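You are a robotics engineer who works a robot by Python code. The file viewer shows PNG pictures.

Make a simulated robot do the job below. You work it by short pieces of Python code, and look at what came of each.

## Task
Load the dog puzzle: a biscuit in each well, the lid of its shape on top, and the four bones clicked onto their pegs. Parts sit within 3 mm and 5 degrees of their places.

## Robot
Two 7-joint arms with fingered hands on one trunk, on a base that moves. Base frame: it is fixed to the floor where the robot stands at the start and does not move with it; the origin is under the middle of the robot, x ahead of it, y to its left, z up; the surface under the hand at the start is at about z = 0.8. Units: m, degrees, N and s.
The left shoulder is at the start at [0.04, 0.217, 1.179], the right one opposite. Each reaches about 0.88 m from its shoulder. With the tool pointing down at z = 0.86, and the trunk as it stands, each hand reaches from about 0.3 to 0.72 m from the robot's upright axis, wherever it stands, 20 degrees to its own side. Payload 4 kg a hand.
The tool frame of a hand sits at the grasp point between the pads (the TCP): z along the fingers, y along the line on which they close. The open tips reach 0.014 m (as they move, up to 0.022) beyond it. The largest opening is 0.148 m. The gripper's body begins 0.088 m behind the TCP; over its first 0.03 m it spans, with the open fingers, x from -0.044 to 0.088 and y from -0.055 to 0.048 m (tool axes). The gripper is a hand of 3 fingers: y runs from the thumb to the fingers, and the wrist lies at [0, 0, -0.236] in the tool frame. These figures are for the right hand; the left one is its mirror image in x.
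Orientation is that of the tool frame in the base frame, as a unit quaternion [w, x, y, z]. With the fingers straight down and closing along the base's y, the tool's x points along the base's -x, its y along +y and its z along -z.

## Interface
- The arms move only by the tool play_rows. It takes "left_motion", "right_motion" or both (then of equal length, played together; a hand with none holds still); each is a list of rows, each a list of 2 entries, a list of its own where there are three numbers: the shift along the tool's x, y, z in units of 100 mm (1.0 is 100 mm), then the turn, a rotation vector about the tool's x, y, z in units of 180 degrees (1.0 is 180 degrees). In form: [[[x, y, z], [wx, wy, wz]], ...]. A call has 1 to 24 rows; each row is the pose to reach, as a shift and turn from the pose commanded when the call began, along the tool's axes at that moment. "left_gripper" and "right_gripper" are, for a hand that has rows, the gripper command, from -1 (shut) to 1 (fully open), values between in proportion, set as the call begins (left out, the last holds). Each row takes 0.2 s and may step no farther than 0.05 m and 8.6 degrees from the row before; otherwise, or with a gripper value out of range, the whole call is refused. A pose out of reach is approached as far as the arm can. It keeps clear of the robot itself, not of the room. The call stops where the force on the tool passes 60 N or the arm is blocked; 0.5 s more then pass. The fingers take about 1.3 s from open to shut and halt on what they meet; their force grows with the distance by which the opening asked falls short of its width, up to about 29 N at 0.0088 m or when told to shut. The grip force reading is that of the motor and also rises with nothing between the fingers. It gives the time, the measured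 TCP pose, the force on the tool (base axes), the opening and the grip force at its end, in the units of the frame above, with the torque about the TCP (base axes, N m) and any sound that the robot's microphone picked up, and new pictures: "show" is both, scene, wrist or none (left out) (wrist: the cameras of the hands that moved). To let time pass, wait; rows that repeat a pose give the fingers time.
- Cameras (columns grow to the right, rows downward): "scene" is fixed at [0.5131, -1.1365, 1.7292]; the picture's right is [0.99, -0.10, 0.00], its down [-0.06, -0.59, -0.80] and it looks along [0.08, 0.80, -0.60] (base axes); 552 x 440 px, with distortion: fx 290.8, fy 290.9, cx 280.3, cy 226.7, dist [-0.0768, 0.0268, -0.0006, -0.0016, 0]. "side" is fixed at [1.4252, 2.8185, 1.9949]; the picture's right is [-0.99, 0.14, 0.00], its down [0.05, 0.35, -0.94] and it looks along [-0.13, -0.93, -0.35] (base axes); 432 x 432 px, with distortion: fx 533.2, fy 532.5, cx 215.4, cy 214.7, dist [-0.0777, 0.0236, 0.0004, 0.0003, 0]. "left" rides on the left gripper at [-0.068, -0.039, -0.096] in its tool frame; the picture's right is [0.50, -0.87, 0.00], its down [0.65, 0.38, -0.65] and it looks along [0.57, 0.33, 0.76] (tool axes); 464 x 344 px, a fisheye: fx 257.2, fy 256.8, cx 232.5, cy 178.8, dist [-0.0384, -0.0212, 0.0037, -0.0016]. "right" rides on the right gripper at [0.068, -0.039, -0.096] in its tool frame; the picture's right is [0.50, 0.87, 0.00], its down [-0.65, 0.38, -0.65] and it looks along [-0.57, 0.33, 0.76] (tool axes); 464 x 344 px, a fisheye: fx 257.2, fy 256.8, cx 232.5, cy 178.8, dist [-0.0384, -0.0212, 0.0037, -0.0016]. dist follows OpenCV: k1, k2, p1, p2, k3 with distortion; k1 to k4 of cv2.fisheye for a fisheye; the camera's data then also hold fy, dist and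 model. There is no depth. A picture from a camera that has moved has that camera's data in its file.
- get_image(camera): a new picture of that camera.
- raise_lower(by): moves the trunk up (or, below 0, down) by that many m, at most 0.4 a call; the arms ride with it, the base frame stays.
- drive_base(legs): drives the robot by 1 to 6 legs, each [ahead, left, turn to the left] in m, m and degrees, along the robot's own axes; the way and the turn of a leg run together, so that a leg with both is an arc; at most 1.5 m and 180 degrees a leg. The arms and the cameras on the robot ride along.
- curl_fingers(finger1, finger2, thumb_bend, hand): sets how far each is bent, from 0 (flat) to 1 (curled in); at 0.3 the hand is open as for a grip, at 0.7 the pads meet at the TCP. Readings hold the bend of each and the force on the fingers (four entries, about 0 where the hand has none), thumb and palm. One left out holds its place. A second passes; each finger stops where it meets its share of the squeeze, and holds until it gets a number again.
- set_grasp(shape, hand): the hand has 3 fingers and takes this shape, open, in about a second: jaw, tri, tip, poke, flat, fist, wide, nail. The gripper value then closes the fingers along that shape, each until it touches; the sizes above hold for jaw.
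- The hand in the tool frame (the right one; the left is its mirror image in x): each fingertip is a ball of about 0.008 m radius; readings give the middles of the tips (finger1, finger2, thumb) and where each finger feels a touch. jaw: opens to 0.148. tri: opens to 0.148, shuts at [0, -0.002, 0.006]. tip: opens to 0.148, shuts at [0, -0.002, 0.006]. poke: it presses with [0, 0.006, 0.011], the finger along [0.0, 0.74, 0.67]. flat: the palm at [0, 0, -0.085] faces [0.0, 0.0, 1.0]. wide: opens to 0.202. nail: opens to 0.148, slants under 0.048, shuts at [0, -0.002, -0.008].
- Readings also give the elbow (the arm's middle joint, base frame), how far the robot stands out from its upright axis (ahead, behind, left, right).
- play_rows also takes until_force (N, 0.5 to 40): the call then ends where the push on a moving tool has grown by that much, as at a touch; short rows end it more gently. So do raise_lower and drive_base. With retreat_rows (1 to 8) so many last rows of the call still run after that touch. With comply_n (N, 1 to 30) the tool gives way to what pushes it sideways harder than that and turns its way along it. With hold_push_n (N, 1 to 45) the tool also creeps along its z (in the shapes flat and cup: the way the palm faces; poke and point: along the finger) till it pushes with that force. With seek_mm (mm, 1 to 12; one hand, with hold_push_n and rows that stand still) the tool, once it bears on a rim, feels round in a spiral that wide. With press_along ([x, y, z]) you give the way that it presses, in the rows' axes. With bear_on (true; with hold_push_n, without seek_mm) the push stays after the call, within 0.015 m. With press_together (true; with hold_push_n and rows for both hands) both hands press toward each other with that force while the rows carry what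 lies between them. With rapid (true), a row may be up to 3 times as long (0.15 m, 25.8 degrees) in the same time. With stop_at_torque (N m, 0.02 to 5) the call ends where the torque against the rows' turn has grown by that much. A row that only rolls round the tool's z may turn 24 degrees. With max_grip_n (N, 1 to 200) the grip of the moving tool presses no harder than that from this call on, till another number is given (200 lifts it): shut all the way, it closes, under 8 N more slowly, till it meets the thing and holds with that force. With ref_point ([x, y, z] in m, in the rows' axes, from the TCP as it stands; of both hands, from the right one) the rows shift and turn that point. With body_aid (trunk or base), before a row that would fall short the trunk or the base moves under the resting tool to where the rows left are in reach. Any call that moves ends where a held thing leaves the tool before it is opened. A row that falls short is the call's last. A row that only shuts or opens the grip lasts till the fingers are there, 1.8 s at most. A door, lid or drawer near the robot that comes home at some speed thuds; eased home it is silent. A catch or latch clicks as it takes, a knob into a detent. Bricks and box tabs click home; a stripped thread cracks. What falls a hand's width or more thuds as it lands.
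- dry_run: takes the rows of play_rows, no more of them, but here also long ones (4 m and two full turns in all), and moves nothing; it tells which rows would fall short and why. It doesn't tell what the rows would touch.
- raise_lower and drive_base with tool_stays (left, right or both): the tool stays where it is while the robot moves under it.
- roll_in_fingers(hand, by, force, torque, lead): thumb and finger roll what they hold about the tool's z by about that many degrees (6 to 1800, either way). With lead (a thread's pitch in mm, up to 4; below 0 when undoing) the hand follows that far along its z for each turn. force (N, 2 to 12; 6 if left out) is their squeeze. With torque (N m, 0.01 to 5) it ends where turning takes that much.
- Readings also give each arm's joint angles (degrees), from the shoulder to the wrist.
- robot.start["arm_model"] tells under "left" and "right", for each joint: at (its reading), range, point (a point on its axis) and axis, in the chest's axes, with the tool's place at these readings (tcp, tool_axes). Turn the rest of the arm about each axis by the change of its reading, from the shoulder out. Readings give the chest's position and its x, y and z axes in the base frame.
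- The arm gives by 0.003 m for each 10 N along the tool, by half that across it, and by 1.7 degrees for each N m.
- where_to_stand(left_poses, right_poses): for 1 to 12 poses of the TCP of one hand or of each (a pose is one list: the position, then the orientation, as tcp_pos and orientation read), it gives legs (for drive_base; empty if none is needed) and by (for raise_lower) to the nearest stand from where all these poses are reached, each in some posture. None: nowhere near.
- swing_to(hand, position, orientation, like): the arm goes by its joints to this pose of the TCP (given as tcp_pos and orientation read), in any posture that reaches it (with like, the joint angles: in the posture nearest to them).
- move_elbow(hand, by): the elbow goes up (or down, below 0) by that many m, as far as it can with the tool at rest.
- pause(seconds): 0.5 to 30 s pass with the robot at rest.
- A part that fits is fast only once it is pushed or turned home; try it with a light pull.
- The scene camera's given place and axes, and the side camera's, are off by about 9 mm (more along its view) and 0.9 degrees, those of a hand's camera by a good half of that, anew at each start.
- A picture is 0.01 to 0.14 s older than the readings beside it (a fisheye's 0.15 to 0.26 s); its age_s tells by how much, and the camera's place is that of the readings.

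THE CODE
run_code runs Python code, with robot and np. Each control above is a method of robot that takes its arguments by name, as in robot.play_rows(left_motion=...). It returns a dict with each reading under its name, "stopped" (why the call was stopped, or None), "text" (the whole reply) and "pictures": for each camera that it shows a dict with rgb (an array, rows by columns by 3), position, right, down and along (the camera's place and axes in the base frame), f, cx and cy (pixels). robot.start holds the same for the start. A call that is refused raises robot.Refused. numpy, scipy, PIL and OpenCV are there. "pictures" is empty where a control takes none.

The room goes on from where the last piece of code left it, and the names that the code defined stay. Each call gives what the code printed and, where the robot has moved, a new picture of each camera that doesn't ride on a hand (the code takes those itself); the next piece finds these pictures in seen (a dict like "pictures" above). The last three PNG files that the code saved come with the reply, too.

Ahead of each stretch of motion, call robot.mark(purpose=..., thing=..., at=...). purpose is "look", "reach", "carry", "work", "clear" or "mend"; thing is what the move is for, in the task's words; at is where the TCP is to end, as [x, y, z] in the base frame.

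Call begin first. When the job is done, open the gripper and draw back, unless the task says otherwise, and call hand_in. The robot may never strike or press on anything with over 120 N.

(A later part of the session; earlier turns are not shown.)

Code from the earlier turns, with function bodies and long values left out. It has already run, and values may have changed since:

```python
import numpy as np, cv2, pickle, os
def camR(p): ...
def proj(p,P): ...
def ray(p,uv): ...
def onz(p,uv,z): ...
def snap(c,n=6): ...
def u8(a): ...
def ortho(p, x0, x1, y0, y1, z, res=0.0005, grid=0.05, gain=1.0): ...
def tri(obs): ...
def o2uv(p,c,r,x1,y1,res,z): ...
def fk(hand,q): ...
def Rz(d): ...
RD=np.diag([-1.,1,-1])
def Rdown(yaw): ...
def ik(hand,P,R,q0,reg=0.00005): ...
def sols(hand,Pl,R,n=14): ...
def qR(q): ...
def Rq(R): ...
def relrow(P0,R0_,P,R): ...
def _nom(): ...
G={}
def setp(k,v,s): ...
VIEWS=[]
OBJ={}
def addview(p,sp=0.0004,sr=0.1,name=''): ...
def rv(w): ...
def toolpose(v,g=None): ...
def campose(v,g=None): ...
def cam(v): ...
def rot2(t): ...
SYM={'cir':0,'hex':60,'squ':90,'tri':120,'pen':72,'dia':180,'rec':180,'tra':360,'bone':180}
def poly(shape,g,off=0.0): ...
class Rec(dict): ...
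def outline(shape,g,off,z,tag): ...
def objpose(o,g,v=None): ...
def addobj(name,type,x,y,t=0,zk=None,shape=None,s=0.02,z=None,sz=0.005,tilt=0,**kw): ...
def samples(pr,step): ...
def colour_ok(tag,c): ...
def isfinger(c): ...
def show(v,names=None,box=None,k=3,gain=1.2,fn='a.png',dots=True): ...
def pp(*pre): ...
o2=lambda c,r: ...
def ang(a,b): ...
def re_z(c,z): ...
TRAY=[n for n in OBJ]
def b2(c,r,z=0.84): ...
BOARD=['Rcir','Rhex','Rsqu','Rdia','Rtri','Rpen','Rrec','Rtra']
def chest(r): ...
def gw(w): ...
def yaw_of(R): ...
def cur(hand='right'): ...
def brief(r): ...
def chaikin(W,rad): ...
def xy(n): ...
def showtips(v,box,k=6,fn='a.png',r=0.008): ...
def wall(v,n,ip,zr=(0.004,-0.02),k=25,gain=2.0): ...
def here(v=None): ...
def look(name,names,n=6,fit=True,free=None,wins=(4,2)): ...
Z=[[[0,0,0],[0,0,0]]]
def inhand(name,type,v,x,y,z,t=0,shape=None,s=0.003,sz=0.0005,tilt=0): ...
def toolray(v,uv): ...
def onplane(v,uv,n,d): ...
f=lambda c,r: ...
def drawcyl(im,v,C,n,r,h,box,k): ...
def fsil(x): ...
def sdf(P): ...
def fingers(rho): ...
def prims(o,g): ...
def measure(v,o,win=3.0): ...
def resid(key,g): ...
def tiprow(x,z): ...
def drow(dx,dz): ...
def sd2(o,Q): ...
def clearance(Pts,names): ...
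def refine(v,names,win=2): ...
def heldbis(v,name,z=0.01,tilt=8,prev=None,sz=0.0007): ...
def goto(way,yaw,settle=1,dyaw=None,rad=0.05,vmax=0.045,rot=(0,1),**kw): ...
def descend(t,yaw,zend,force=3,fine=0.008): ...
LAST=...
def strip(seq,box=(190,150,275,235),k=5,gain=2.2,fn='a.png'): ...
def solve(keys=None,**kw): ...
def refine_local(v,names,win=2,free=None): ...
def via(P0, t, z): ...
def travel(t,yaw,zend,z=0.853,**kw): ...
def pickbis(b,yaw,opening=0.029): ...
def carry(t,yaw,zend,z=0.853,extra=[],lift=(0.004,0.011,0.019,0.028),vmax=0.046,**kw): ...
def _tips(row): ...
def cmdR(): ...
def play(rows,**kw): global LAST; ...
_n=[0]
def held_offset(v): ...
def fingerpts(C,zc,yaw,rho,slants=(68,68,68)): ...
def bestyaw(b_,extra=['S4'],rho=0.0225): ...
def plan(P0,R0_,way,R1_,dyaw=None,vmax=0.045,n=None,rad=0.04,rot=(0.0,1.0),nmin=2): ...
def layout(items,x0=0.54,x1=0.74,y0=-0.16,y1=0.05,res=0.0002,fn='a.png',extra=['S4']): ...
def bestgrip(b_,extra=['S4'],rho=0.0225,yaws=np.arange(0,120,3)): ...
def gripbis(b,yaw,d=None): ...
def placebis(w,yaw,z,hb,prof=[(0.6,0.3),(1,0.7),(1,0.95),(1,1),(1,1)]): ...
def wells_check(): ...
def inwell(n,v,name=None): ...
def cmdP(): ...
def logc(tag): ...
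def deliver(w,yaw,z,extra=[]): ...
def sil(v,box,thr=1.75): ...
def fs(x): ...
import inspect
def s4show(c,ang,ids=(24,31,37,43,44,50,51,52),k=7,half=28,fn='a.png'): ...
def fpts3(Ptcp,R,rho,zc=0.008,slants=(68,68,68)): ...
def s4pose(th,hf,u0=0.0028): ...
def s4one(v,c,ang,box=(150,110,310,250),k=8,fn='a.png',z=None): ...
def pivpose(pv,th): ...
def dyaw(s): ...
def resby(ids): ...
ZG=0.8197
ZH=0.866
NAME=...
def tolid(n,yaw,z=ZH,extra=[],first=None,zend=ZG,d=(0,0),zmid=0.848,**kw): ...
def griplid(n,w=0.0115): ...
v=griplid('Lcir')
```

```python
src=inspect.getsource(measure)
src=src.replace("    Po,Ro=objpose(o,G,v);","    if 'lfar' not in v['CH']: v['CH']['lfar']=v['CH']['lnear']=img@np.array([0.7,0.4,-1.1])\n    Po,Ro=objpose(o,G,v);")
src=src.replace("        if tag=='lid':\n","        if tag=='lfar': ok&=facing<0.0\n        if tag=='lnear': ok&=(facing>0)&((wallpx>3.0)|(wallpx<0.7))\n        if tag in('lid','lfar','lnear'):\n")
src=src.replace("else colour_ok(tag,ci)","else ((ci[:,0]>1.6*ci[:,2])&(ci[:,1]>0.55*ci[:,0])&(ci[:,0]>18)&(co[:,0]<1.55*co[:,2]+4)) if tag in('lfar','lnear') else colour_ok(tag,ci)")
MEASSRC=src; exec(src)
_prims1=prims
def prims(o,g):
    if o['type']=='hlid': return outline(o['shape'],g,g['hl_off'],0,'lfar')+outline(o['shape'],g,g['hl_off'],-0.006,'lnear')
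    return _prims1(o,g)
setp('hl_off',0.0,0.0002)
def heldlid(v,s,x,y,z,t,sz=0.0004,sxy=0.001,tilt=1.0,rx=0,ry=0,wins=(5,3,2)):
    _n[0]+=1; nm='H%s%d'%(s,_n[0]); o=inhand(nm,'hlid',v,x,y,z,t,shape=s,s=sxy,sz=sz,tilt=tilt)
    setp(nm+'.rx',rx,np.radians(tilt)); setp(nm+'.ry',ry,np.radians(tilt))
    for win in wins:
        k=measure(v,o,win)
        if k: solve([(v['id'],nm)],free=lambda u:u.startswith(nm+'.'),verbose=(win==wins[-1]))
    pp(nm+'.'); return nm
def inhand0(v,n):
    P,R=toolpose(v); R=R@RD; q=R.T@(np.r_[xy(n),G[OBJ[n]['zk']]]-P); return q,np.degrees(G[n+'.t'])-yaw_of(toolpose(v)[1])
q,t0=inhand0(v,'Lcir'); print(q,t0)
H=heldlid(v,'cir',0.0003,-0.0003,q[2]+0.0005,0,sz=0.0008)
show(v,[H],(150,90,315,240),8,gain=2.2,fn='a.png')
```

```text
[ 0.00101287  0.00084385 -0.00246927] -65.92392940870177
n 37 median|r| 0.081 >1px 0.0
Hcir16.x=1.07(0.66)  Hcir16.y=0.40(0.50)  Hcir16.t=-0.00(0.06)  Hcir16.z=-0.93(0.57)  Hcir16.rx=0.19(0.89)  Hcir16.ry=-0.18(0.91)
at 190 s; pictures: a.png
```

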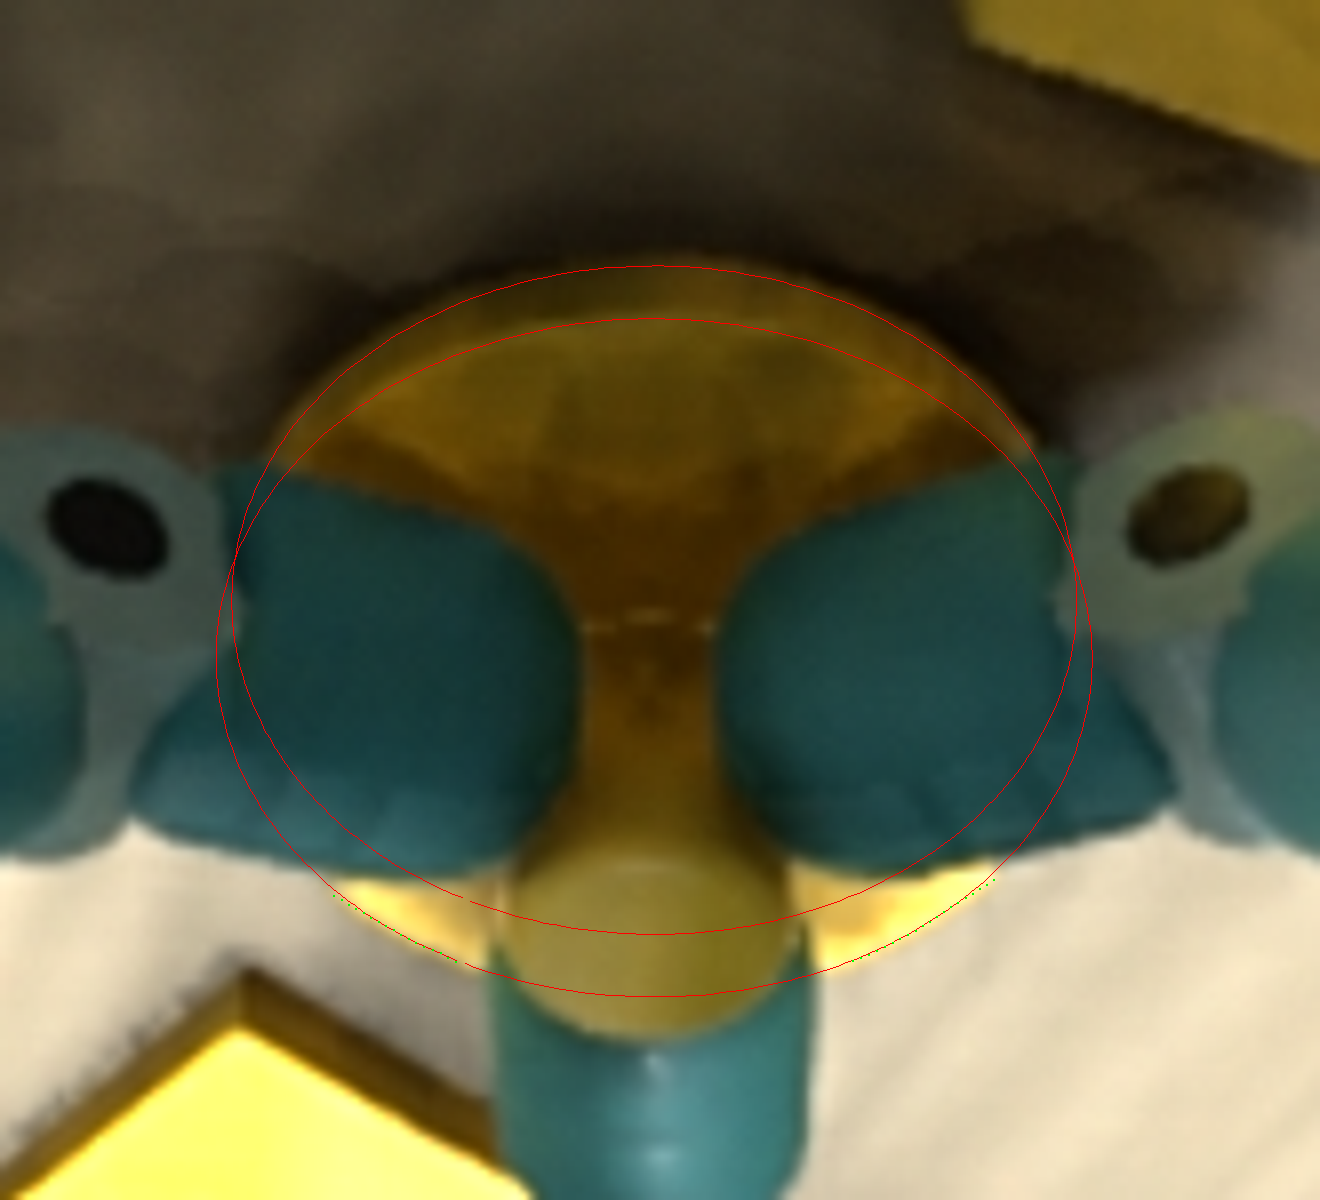

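```python
setp('lid_h',0.0063,0.0007)
def prims(o,g):
    if o['type']=='hlid': return outline(o['shape'],g,g['hl_off'],0,'lfar')+outline(o['shape'],g,g['hl_off'],-g['lid_h'],'lnear')
    return _prims1(o,g)
t=xy('Rcir'); robot.mark(purpose='carry',thing='round lid',at=[float(t[0]),float(t[1]),0.828])
r=carry(t-rot2(np.radians(60))@np.array([0.0006,0]),60,0.841,z=ZH,vmax=0.046)
v=look('cir lid hover',[n for n in BOARD if n!='Rcir'],wins=(6,4,2)); print(here()[0],xy('Rcir')); logc('hover')
H=heldlid(v,'cir',0.0006,0.0,-0.0012,0,sz=0.0008)
show(v,[H,'Rcir'],(150,90,315,240),8,gain=2.2,fn='a.png'); show(v,None,None,3,gain=1.4,fn='b.png')
```

```text
stopped None; time_s 193.4; tcp_pos [0.4805, -0.4032, 0.842]; ft_force [-0.7, -0.1, -0.8]; moment [0.02, 0.01, 0.0]; width 0.0141; gripper_force 8.2; finger forces [4.9, 5.2, 0.0, 0.1, 5.0, 0.0]; fingertips [[0.0124, 0.006, -0.0085], [-0.0125, 0.0076, -0.0096], [-0.0005, -0.0144, -0.0091]]; joint angles [79.1, 100.6, -105.1, 134.1, -131.0, 83.4, 60.2]; yaw 59.84 chest z 1.1811
   > right_touch: [[0.0075, 0.0025, -0.0089], [-0.0073, 0.0029, -0.0085], [-0.0008, -0.0085, -0.0091]]
   > right joints allow a turn about the tool's z of: [110.0, -240.0]
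n 653 median|r| 0.194 >1px 0.025
[ 0.47993676 -0.40389086  0.84183886] [ 0.48001785 -0.40338633]
hover actual - commanded mm [-0.1  0.1  0.9] reading - commanded [0.5 0.8 1.1]
n 96 median|r| 0.092 >1px 0.0
Hcir17.x=0.59(0.24)  Hcir17.y=-0.08(0.13)  Hcir17.t=0.00(0.06)  Hcir17.z=-1.04(0.40)  Hcir17.rx=0.84(0.40)  Hcir17.ry=0.27(0.47)
at 193 s; pictures: scene, side, a.png, b.png
```

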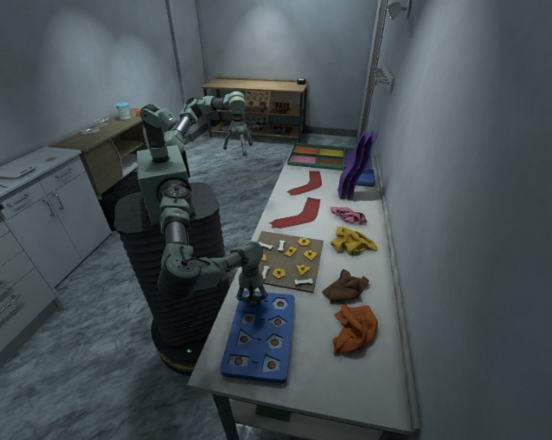

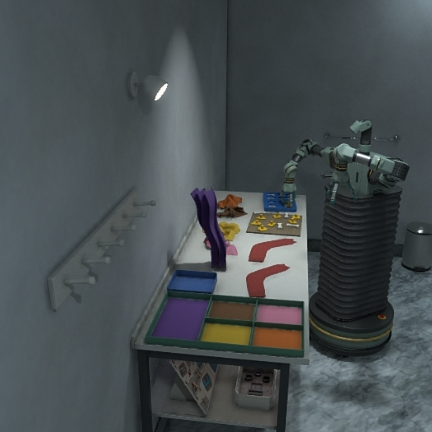

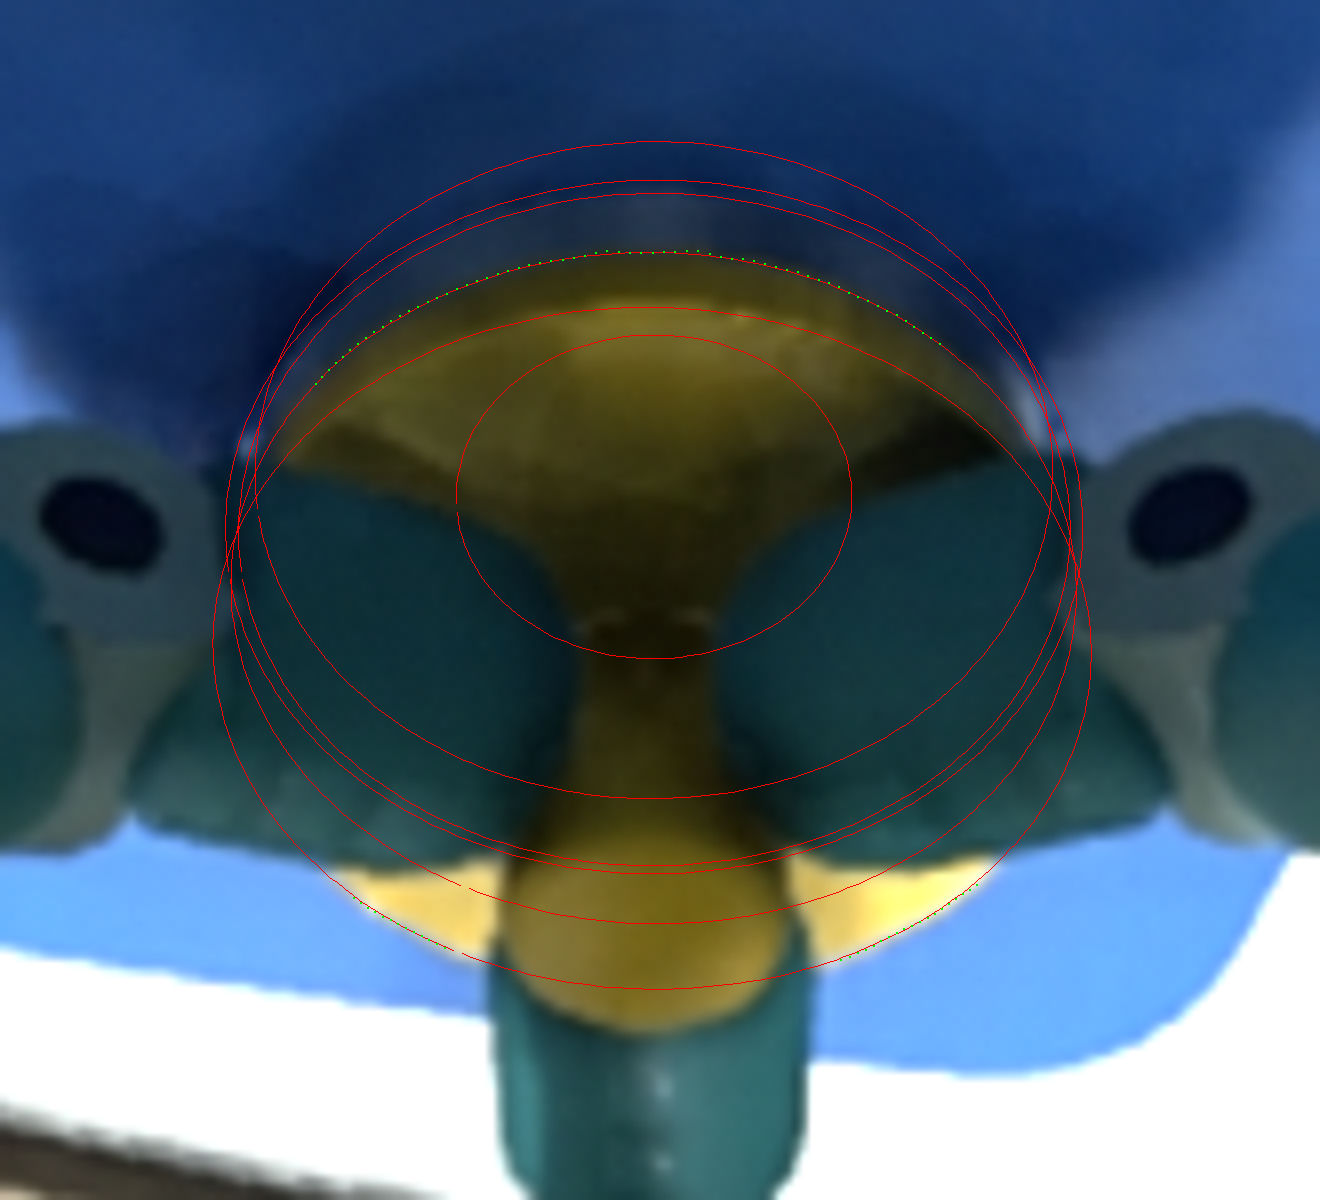

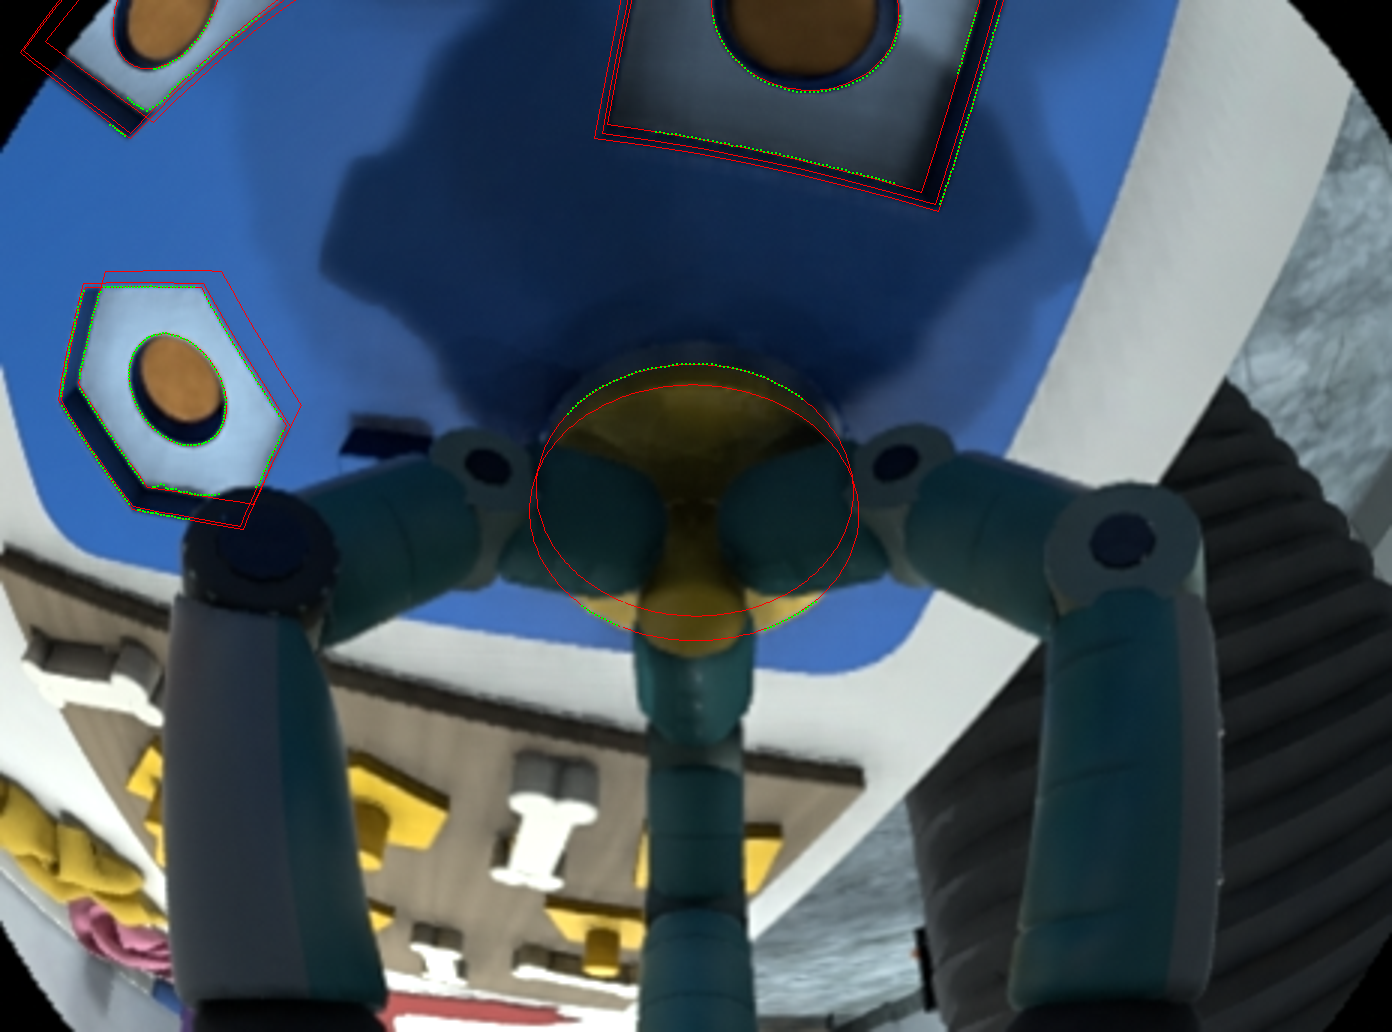

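```python
G['lid_h']=0.006
def liderr(v,H,s):
    P,R=objpose(OBJ[H],G,v); b=P-R[:,2]*0.006; e=b[:2]-xy('R'+s)
    a=0.0
    if s!='cir': m=SYM[s]; a=(np.degrees(np.arctan2(R[1,0],R[0,0])-G['R'+s+'.t'])+m/2)%m-m/2
    print('lid error mm',(e*1000).round(2),'deg',round(a,2),'bottom over board',round((b[2]-G['z_board'])*1000,1),'tilt',np.degrees([-R[1,2],R[0,2]]).round(1))
    return e,a,b,R
def again(v,H,sz=0.0003,sxy=0.0006):
    g=lambda k:G[H+'.'+k]
    return heldlid(v,OBJ[H]['shape'],g('x'),g('y'),g('z'),np.degrees(g('t')),sz=sz,sxy=sxy,rx=g('rx')*0.7,ry=g('ry')*0.7,wins=(3,2))
def lidrows(v,H,s,hs,us,bias=(0,0)):
    e,a,b,RL=liderr(v,H,s); P0,Rr=here(v); rows=[]
    tl=np.cross(RL[:,2],[0,0,1]); k=0.7 if np.degrees(np.linalg.norm(tl))>1.5 else 0.0
    for h,u in zip(hs,us):
        Q=Rz(-a*u)@rv(tl*k*u); bb=np.r_[b[:2]+(np.array(bias)-e)*u,G['z_board']+h]
        rows.append(relrow(P0,Rr,bb+Q@(P0-b),Q@Rr))
    return rows
def others(s): return [n for n in BOARD if n!='R'+s]
r=play(lidrows(v,H,'cir',[0.0045,0.0022,0.0015,0.0015],[0.7,1,1,1],bias=(0,-0.0006)))
v=look('cir lid low',others('cir'),wins=(4,2)); H=again(v,H); e,a,b,_=liderr(v,H,'cir'); logc('low')
if np.linalg.norm(e)<1.0e-3:
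    r=play(lidrows(v,H,'cir',[0.0005,-0.002,-0.005,-0.007,-0.0085,-0.0095],[1]*6),until_force=4)
    v=look('cir lid in',others('cir'),wins=(4,2)); H=again(v,H,sz=0.001); liderr(v,H,'cir')
show(v,[H,'Rcir'],(150,90,315,240),8,gain=2.2,fn='a.png')
```

```text
lid error mm [ 0.16 -0.01] deg 0.0 bottom over board 6.7 tilt [0.2 1.1]
stopped None; time_s 194.4; tcp_pos [0.4793, -0.4051, 0.8366]; ft_force [0.4, 0.2, 0.1]; moment [0.0, 0.02, -0.01]; width 0.0141; gripper_force 8.9; finger forces [4.9, 5.8, 0.1, 0.0, 5.8, 0.1]; fingertips [[0.0124, 0.006, -0.0085], [-0.0119, 0.0063, -0.0098], [0.0004, -0.0144, -0.0094]]; joint angles [78.7, 100.2, -105.9, 133.6, -131.3, 82.1, 60.9]; yaw 59.84 chest z 1.1811
   > right_touch: [[0.0075, 0.0025, -0.0092], [-0.0072, 0.0021, -0.0089], [-0.0004, -0.008, -0.0102]]
   > right joints allow a turn about the tool's z of: [110.0, -240.0]
n 661 median|r| 0.198 >1px 0.018
n 74 median|r| 0.119 >1px 0.0
Hcir18.x=0.49(0.16)  Hcir18.y=-0.18(0.11)  Hcir18.t=-0.00(0.06)  Hcir18.z=-1.09(0.25)  Hcir18.rx=1.21(0.37)  Hcir18.ry=-0.10(0.35)  
lid error mm [ 0.55 -0.79] deg 0.0 bottom over board 1.2 tilt [0.6 1.3]
low actual - commanded mm [ 0.4 -0.5 -0. ] reading - commanded [-0.6 -1.   0.2]
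lid error mm [ 0.55 -0.79] deg 0.0 bottom over board 1.2 tilt [0.6 1.3]
stopped stopped in row 6 (right hand): the force on the tool changed by as much as was asked; the commanded pose now lies on the row's line, as far along as the tool got; time_s 196.2; tcp_pos [0.4795, -0.4042, 0.8285]; ft_force [0.3, -0.3, 1.8]; moment [0.03, -0.03, -0.01]; width 0.014; gripper_force 10.6; finger forces [6.6, 7.1, 0.1, 0.1, 7.7, 0.0]; fingertips [[0.0124, 0.006, -0.0085], [-0.0119, 0.0063, -0.0098], [0.0004, -0.0144, -0.0094]]; joint angles [77.9, 99.5, -107.0, 133.3, -132.0, 80.3, 62.3]; yaw 59.84 chest z 1.1811
   > right_touch: [[0.0069, 0.0028, -0.0089], [-0.0082, 0.0031, -0.0089], [-0.0008, -0.0084, -0.0094]]
   > right joints allow a turn about the tool's z of: [110.0, -240.0]
   > stopped in row 6 (right hand): the force on the tool changed by as much as was asked; the commanded pose now lies on the row's line, as far along as the tool got
n 648 median|r| 0.189 >1px 0.015
n 36 median|r| 0.076 >1px 0.0
Hcir19.x=0.86(0.50)  Hcir19.y=-0.40(0.40)  Hcir19.t=0.00(0.06)  Hcir19.z=-0.01(0.49)  Hcir19.rx=0.55(0.82)  Hcir19.ry=-0.33(0.88)  
lid error mm [0.04 0.12] deg 0.0 bottom over board -5.8 tilt [0.5 0.7]
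at 196 s; pictures: scene, side, a.png
```

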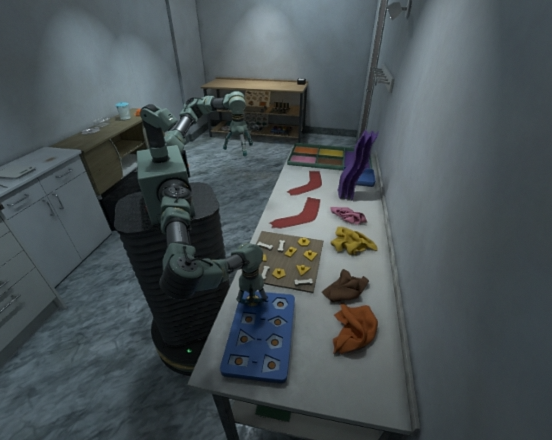

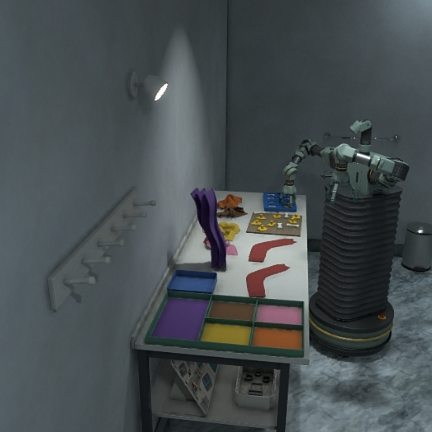

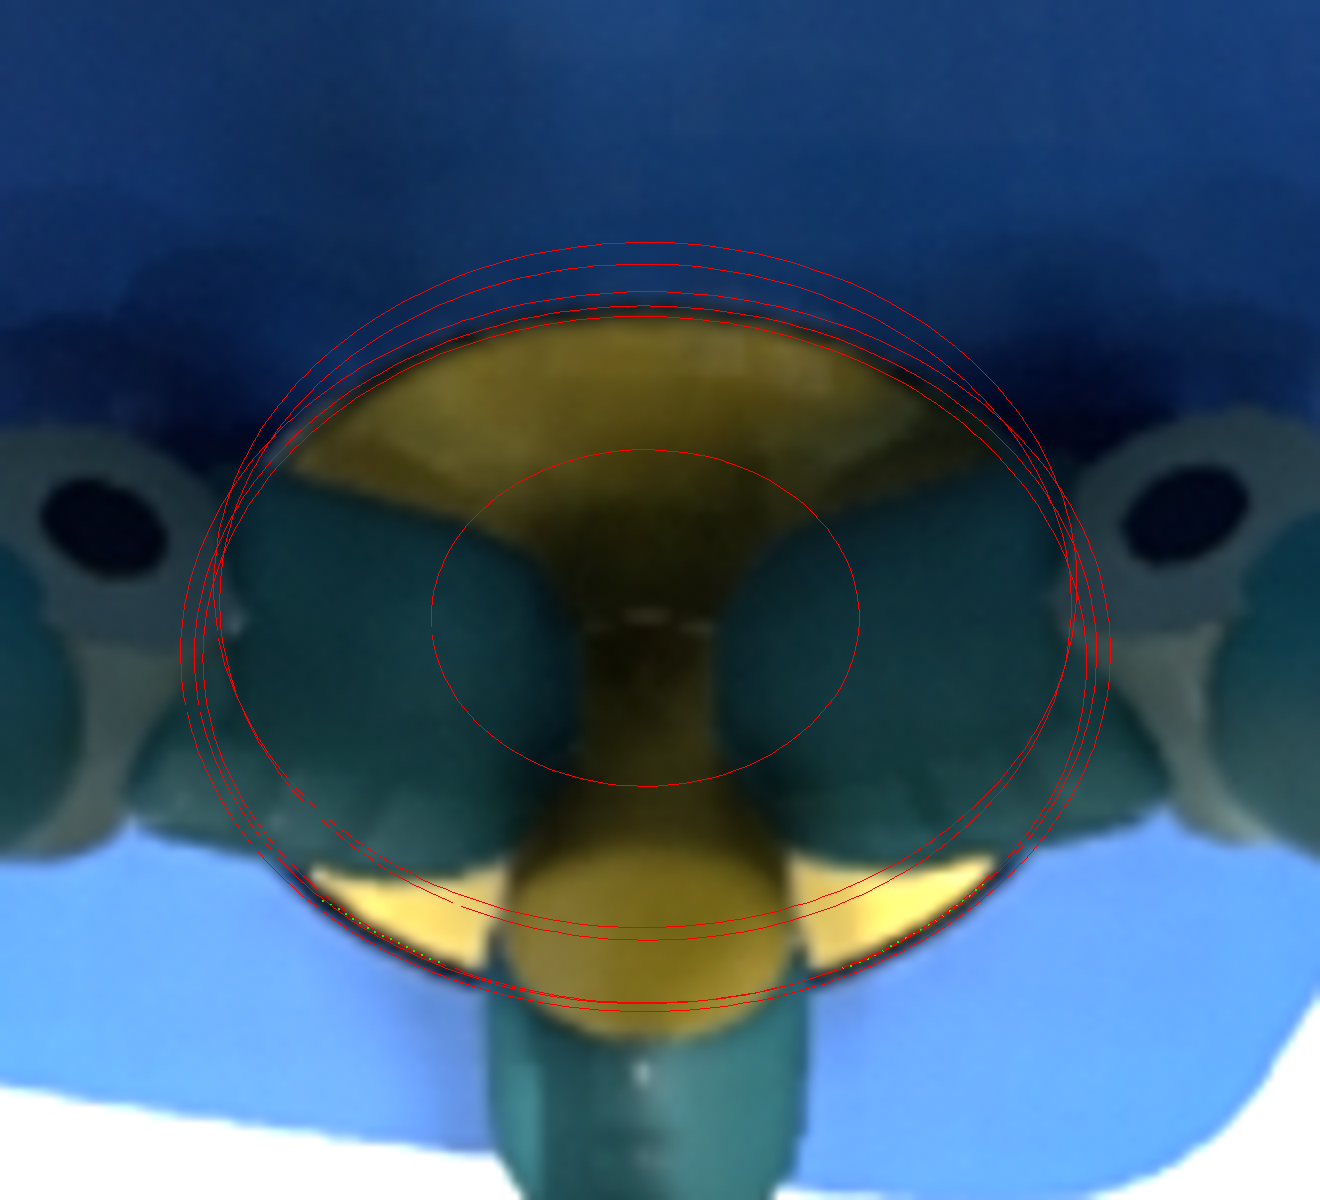

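```python
setp('z_plid',G['z_board'],0.0005)
def release(s,H):
    P=here()[0]; robot.mark(purpose='clear',thing=NAME['L'+s],at=[float(x) for x in P])
    r=play(Z,right_gripper=gw(0.029)); BOARD.remove('R'+s)
    v=look(s+' lid released',BOARD,wins=(4,2)); n='P'+s
    addobj(n,'lid',*xy('R'+s),np.degrees(G['R'+s+'.t']),None,shape=s,s=0.001,z=G['z_board'],sz=0.0006,tilt=0,skip=())
    for win in (3,2):
        if measure(v,OBJ[n],win): solve([(v['id'],n)],free=lambda u:u.startswith(n+'.'),verbose=False)
    print(n,'offset mm',((xy(n)-xy('R'+s))*1000).round(1),'deg',round(np.degrees(G[n+'.t']-G['R'+s+'.t']),1),'top over board',round((G[n+'.z']-G['z_board'])*1000,1))
    BOARD.append(n); return v
v=release('cir',H)
show(v,['Pcir'],(150,90,315,240),8,gain=2.2,fn='a.png')
```

```text
stopped None; time_s 197.4; tcp_pos [0.4795, -0.4043, 0.8281]; ft_force [-0.1, -0.4, 0.5]; moment [0.01, 0.01, 0.01]; width 0.0273; gripper_force 0.1; finger forces [0.0, 0.0, 0.0, 0.0, 0.0, 0.0]; fingertips [[0.0193, 0.0116, -0.008], [-0.0189, 0.0111, -0.0079], [0.0, -0.022, -0.0084]]; joint angles [77.8, 99.5, -107.0, 133.2, -132.0, 80.2, 62.4]; yaw 59.84 chest z 1.1811
   > left_mean force: [-0.09, 0.09, 0.01]
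   > right_mean force: [0.21, -0.1, 0.89]
   > right joints allow a turn about the tool's z of: [110.0, -240.0]
n 651 median|r| 0.201 >1px 0.022
Pcir offset mm [0.1 0.5] deg -0.0 top over board -0.7
at 197 s; pictures: scene, side, a.png
```

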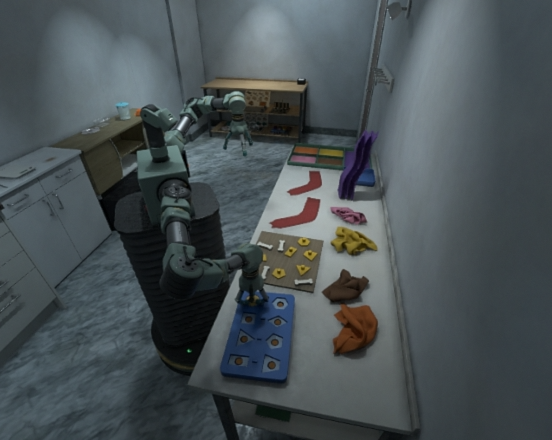

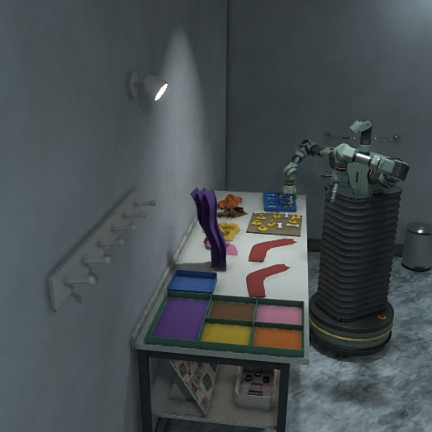

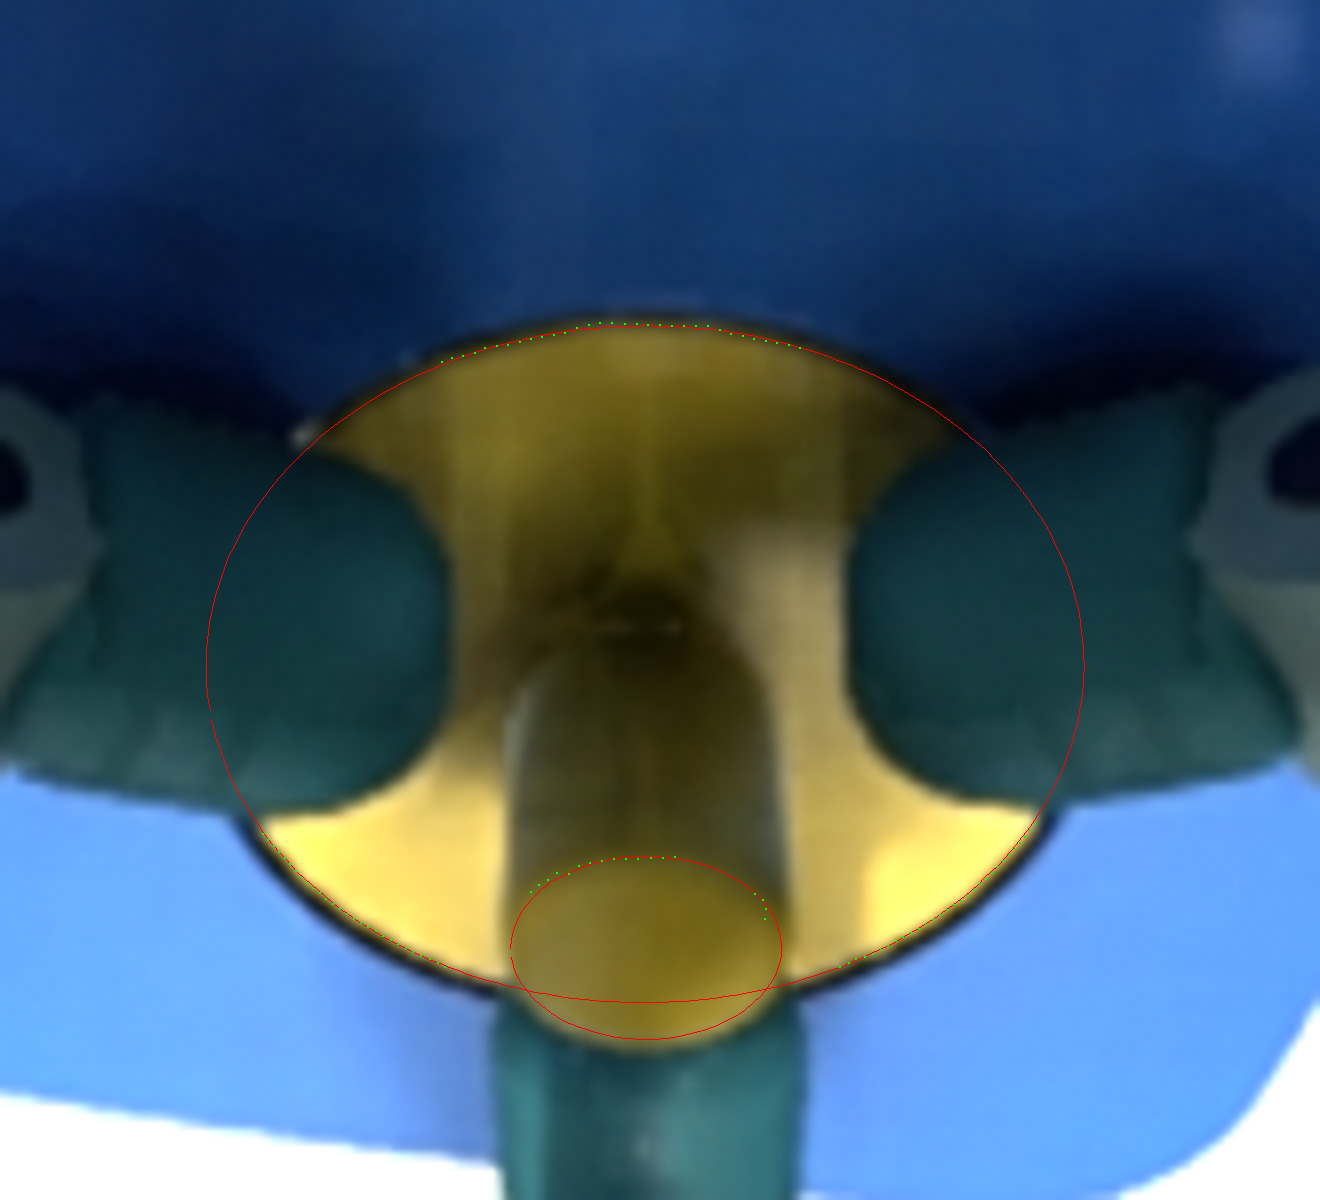

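```python
def fetchlid(s,yaw,**kw):
    n='L'+s; r=tolid(n,yaw,**kw)
    if r['stopped']: return None
    v=look(n+' at',TRAY,wins=(6,4,2)); refine_local(v,TRAY); print(here()[0],xy(n),np.degrees(G[n+'.t']).round(1))
    if np.linalg.norm(here()[0][:2]-xy(n))>0.004: print('far off'); return None
    v=griplid(n,w=0.012); q,t0=inhand0(v,n)
    if min(np.array(LAST['right_finger forces'])[[0,1,4]])<2: print('weak grip'); return None
    return heldlid(v,s,0.0005,-0.0001,q[2]+0.0012,t0,sz=0.0006,sxy=0.0006,wins=(4,2))
def tohole(s,H,pyaw=None,extra=[],**kw):
    y0=yaw_of(here()[1]); g=lambda k:G[H+'.'+k]
    if s!='cir':
        m=SYM[s]; want=y0+dyaw(s) if pyaw is None else pyaw
        pyaw=want+(np.degrees(G['R'+s+'.t']-g('t'))-want+m/2)%m-m/2
    t=xy('R'+s)-rot2(np.radians(pyaw))@np.array([g('x'),g('y')]); print('place yaw',round(pyaw,1))
    robot.mark(purpose='carry',thing=NAME['L'+s],at=[float(t[0]),float(t[1]),0.828])
    r=carry(t,pyaw,G['z_board']+0.005+0.006-g('z'),z=ZH,extra=extra,dyaw=pyaw-y0,**kw)
    if r['stopped']: return None
    v=look(s+' lid hover',others(s),wins=(6,4,2)); logc('hover')
    H=heldlid(v,s,g('x'),g('y'),g('z'),np.degrees(g('t')),sz=0.0005,sxy=0.0007); liderr(v,H,s)
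    show(v,[H,'R'+s],(140,90,325,240),7,gain=2.2,fn='a.png'); return H
H=fetchlid('pen',72); print(H)
if H: H=tohole('pen',H)
```

```text
ends [[-10.0, -13.0, 866.0], [-0.0, -0.0, 855.0], [0.0, 0.0, 848.0], [0.0, 0.0, 840.0], [0.0, 0.0, 830.0], [0.0, 0.0, 823.0], [0.0, 0.0, 820.0], [0.0, 0.0, 820.0]] starts [[0.0, 0.0, 833.0], [0.0, 0.0, 842.0], [0.0, 0.0, 849.0], [7.0, 9.0, 865.0], [28.0, 36.0, 866.0], [56.0, 72.0, 866.0]] 15
stopped None; time_s 200.6; tcp_pos [0.5946, -0.2562, 0.82]; ft_force [0.7, -0.1, -0.7]; moment [0.02, -0.02, 0.01]; width 0.0277; gripper_force 0.2; finger forces [0.1, 0.1, 0.1, 0.0, 0.1, 0.0]; fingertips [[0.0193, 0.0116, -0.008], [-0.0189, 0.0111, -0.0079], [0.0, -0.022, -0.0084]]; joint angles [75.7, 68.0, -97.5, 119.7, -131.7, 88.6, 64.0]; yaw 72.02 chest z 1.1819
   > right joints allow a turn about the tool's z of: [140.0, -250.0]
n 1042 median|r| 0.132 >1px 0.012
[ 0.59526895 -0.25630537  0.82154056] [ 0.59471041 -0.25628813] -101.7
correction mm [-1.1 -0.1 -1.8]
stopped None; time_s 202.2; tcp_pos [0.5945, -0.2562, 0.8201]; ft_force [0.7, 0.1, 0.3]; moment [-0.02, 0.02, 0.01]; width 0.0146; gripper_force 10.0; finger forces [7.9, 8.6, 0.0, 0.1, 8.1, 0.0]; fingertips [[0.0106, 0.0061, -0.0084], [-0.0118, 0.0063, -0.0105], [-0.0003, -0.0139, -0.0101]]; joint angles [75.7, 68.0, -97.5, 119.7, -131.7, 88.6, 64.0]; yaw 72.02 chest z 1.1819
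   > left_mean force: [0.07, -0.06, 0.1]
   > right_mean force: [-0.08, -0.01, 0.15]
   > right_touch: [[0.0057, 0.0038, -0.0084], [-0.0069, 0.0024, -0.0088], [-0.0002, -0.0077, -0.0092]]
   > right joints allow a turn about the tool's z of: [140.0, -250.0]
n 950 median|r| 0.12 >1px 0.012
[ 0.59507145 -0.25634635  0.82000924]
n 86 median|r| 0.1 >1px 0.0
Hpen20.x=0.44(0.32)  Hpen20.y=-0.53(0.13)  Hpen20.t=-173.51(0.32)  Hpen20.z=-0.60(0.38)  Hpen20.rx=0.86(0.57)  Hpen20.ry=-0.46(0.39)  
Hpen20
place yaw 53.9
stopped None; time_s 206.4; tcp_pos [0.551, -0.5839, 0.84]; ft_force [1.3, 0.5, -0.5]; moment [0.0, -0.01, 0.0]; width 0.0145; gripper_force 8.1; finger forces [4.7, 5.4, 0.1, 0.0, 5.0, 0.1]; fingertips [[0.0106, 0.0061, -0.0084], [-0.0122, 0.007, -0.009], [0.0003, -0.0134, -0.0095]]; joint angles [80.0, 102.6, -102.6, 95.3, -112.8, 80.0, 23.5]; yaw 54.10 chest z 1.1808
   > right_touch: [[0.0056, 0.0042, -0.0093], [-0.0069, 0.0027, -0.0091], [-0.0007, -0.009, -0.0102]]
   > right joints allow a turn about the tool's z of: [150.0, -190.0]
n 897 median|r| 0.155 >1px 0.016
hover actual - commanded mm [-0.8  0.8 -0.2] reading - commanded [-0.7  1.1 -0. ]
n 70 median|r| 0.077 >1px 0.0
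Hpen21.x=0.02(0.31)  Hpen21.y=-0.54(0.13)  Hpen21.t=-174.28(0.33)  Hpen21.z=-0.60(0.38)  Hpen21.rx=0.45(0.58)  Hpen21.ry=-0.23(0.39)  
lid error mm [-1.25  0.51] deg -0.54 bottom over board 5.1 tilt [0.2 0.4]
at 206 s; pictures: scene, side, a.png
```

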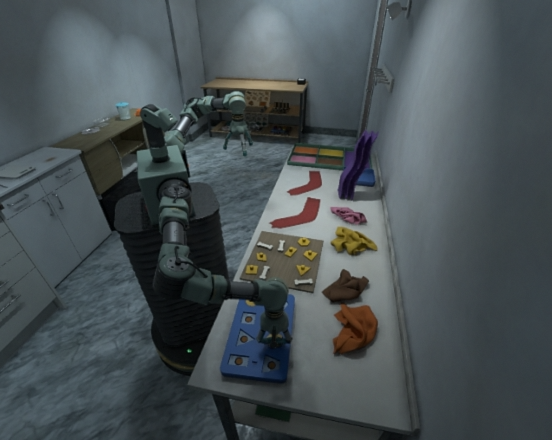

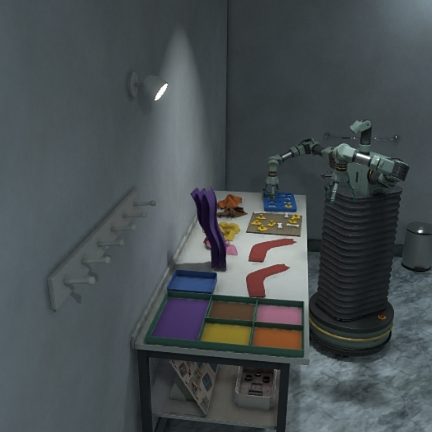

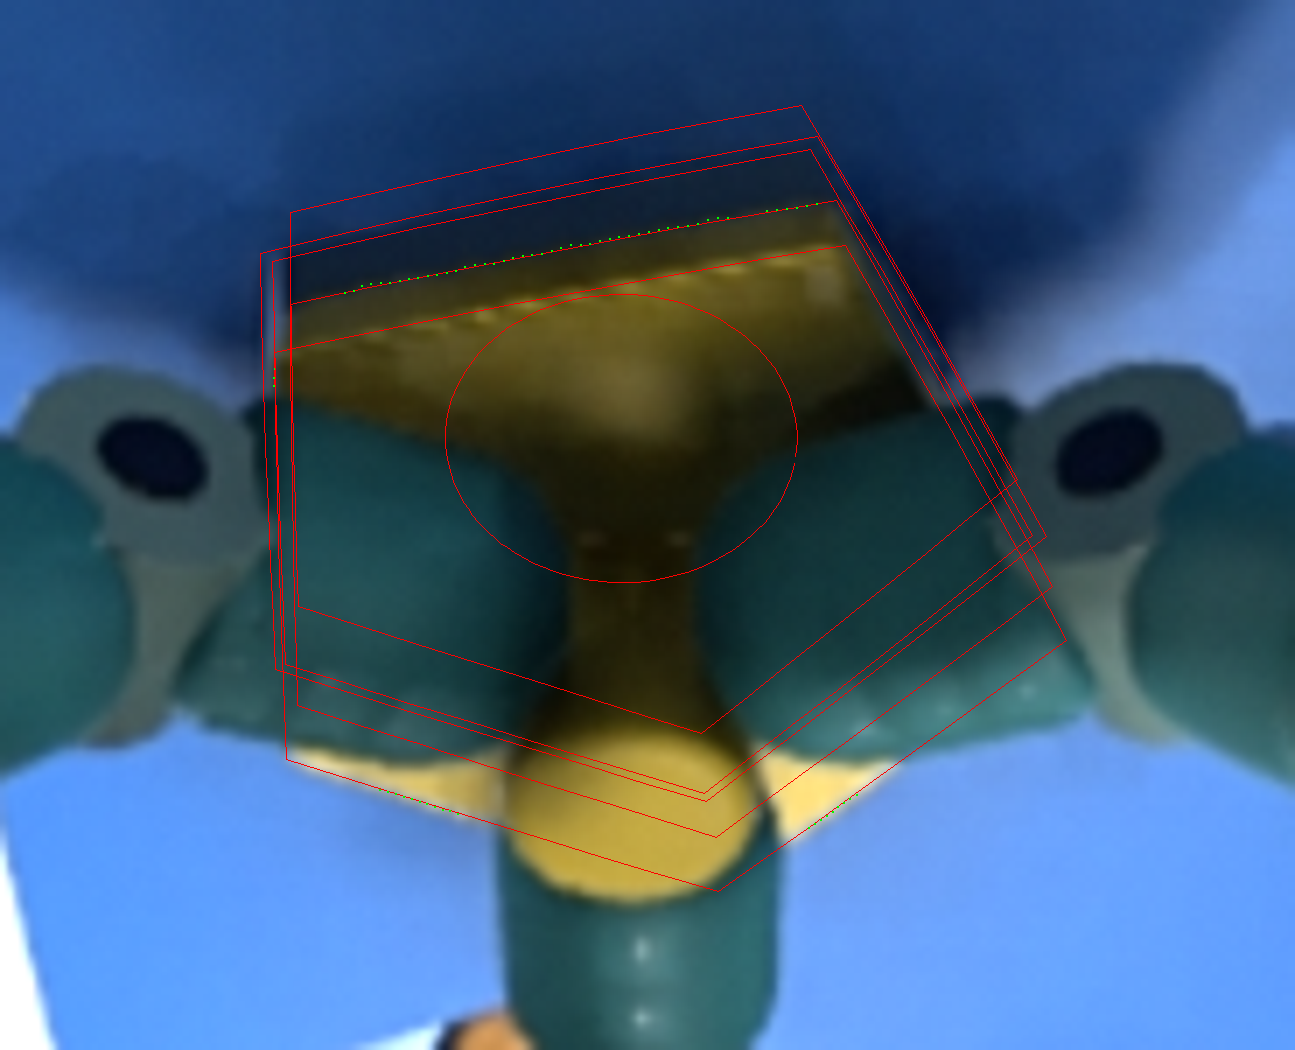

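```python
def insert(s,H,direct=True):
    v=VIEWS[-1]; d=(here()[0]-cmdP())[:2]; print('actual-commanded',(d*1000).round(1))
    r=play(lidrows(v,H,s,[0.004,0.003,0.0015,-0.001,-0.004,-0.006,-0.0075,-0.009,-0.010],[0.7,1,1,1,1,1,1,1,1],bias=0.5*d),until_force=4)
    v=look(s+' lid in',others(s),wins=(4,2)); 
    P,R=objpose(OBJ[H],G,v); print('lid top over board by the old in-hand pose',round((P[2]-G['z_board'])*1000,1)); e,a,b,_=liderr(v,H,s)
    ok=P[2]-G['z_board']<0.0003 and r['stopped'] is not None
    if ok: v=release(s,H); show(v,['P'+s],(140,90,325,240),7,gain=2.2,fn='a.png')
    else: show(v,[H,'R'+s],(140,90,325,240),7,gain=2.2,fn='a.png',dots=False)
    return ok
print(insert('pen',H))
```

```text
actual-commanded [-0.8  0.8]
lid error mm [-1.25  0.51] deg -0.54 bottom over board 5.1 tilt [0.2 0.4]
stopped stopped in row 7 (right hand): the force on the tool changed by as much as was asked; the commanded pose now lies on the row's line, as far along as the tool got; time_s 208.3; tcp_pos [0.5516, -0.5859, 0.8338]; ft_force [-0.4, -1.3, 1.1]; moment [0.02, -0.02, -0.05]; width 0.0152; gripper_force 8.6; finger forces [5.4, 5.0, 0.0, 0.1, 5.4, 0.0]; fingertips [[0.0121, 0.0071, -0.0089], [-0.0114, 0.0056, -0.0101], [-0.0001, -0.0143, -0.0098]]; joint angles [79.5, 102.0, -103.6, 94.5, -111.9, 78.2, 23.8]; yaw 54.26 chest z 1.1808
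   > right_touch: [[0.0065, 0.0042, -0.0086], [-0.0074, 0.0034, -0.0078], [-0.0005, -0.0088, -0.0104]]
   > right joints allow a turn about the tool's z of: [150.0, -190.0]
   > stopped in row 7 (right hand): the force on the tool changed by as much as was asked; the commanded pose now lies on the row's line, as far along as the tool got
n 880 median|r| 0.171 >1px 0.011
lid top over board by the old in-hand pose 4.0
lid error mm [ 0.05 -0.36] deg -0.53 bottom over board -2.0 tilt [0.2 0.4]
False
at 208 s; pictures: scene, side, a.png
```

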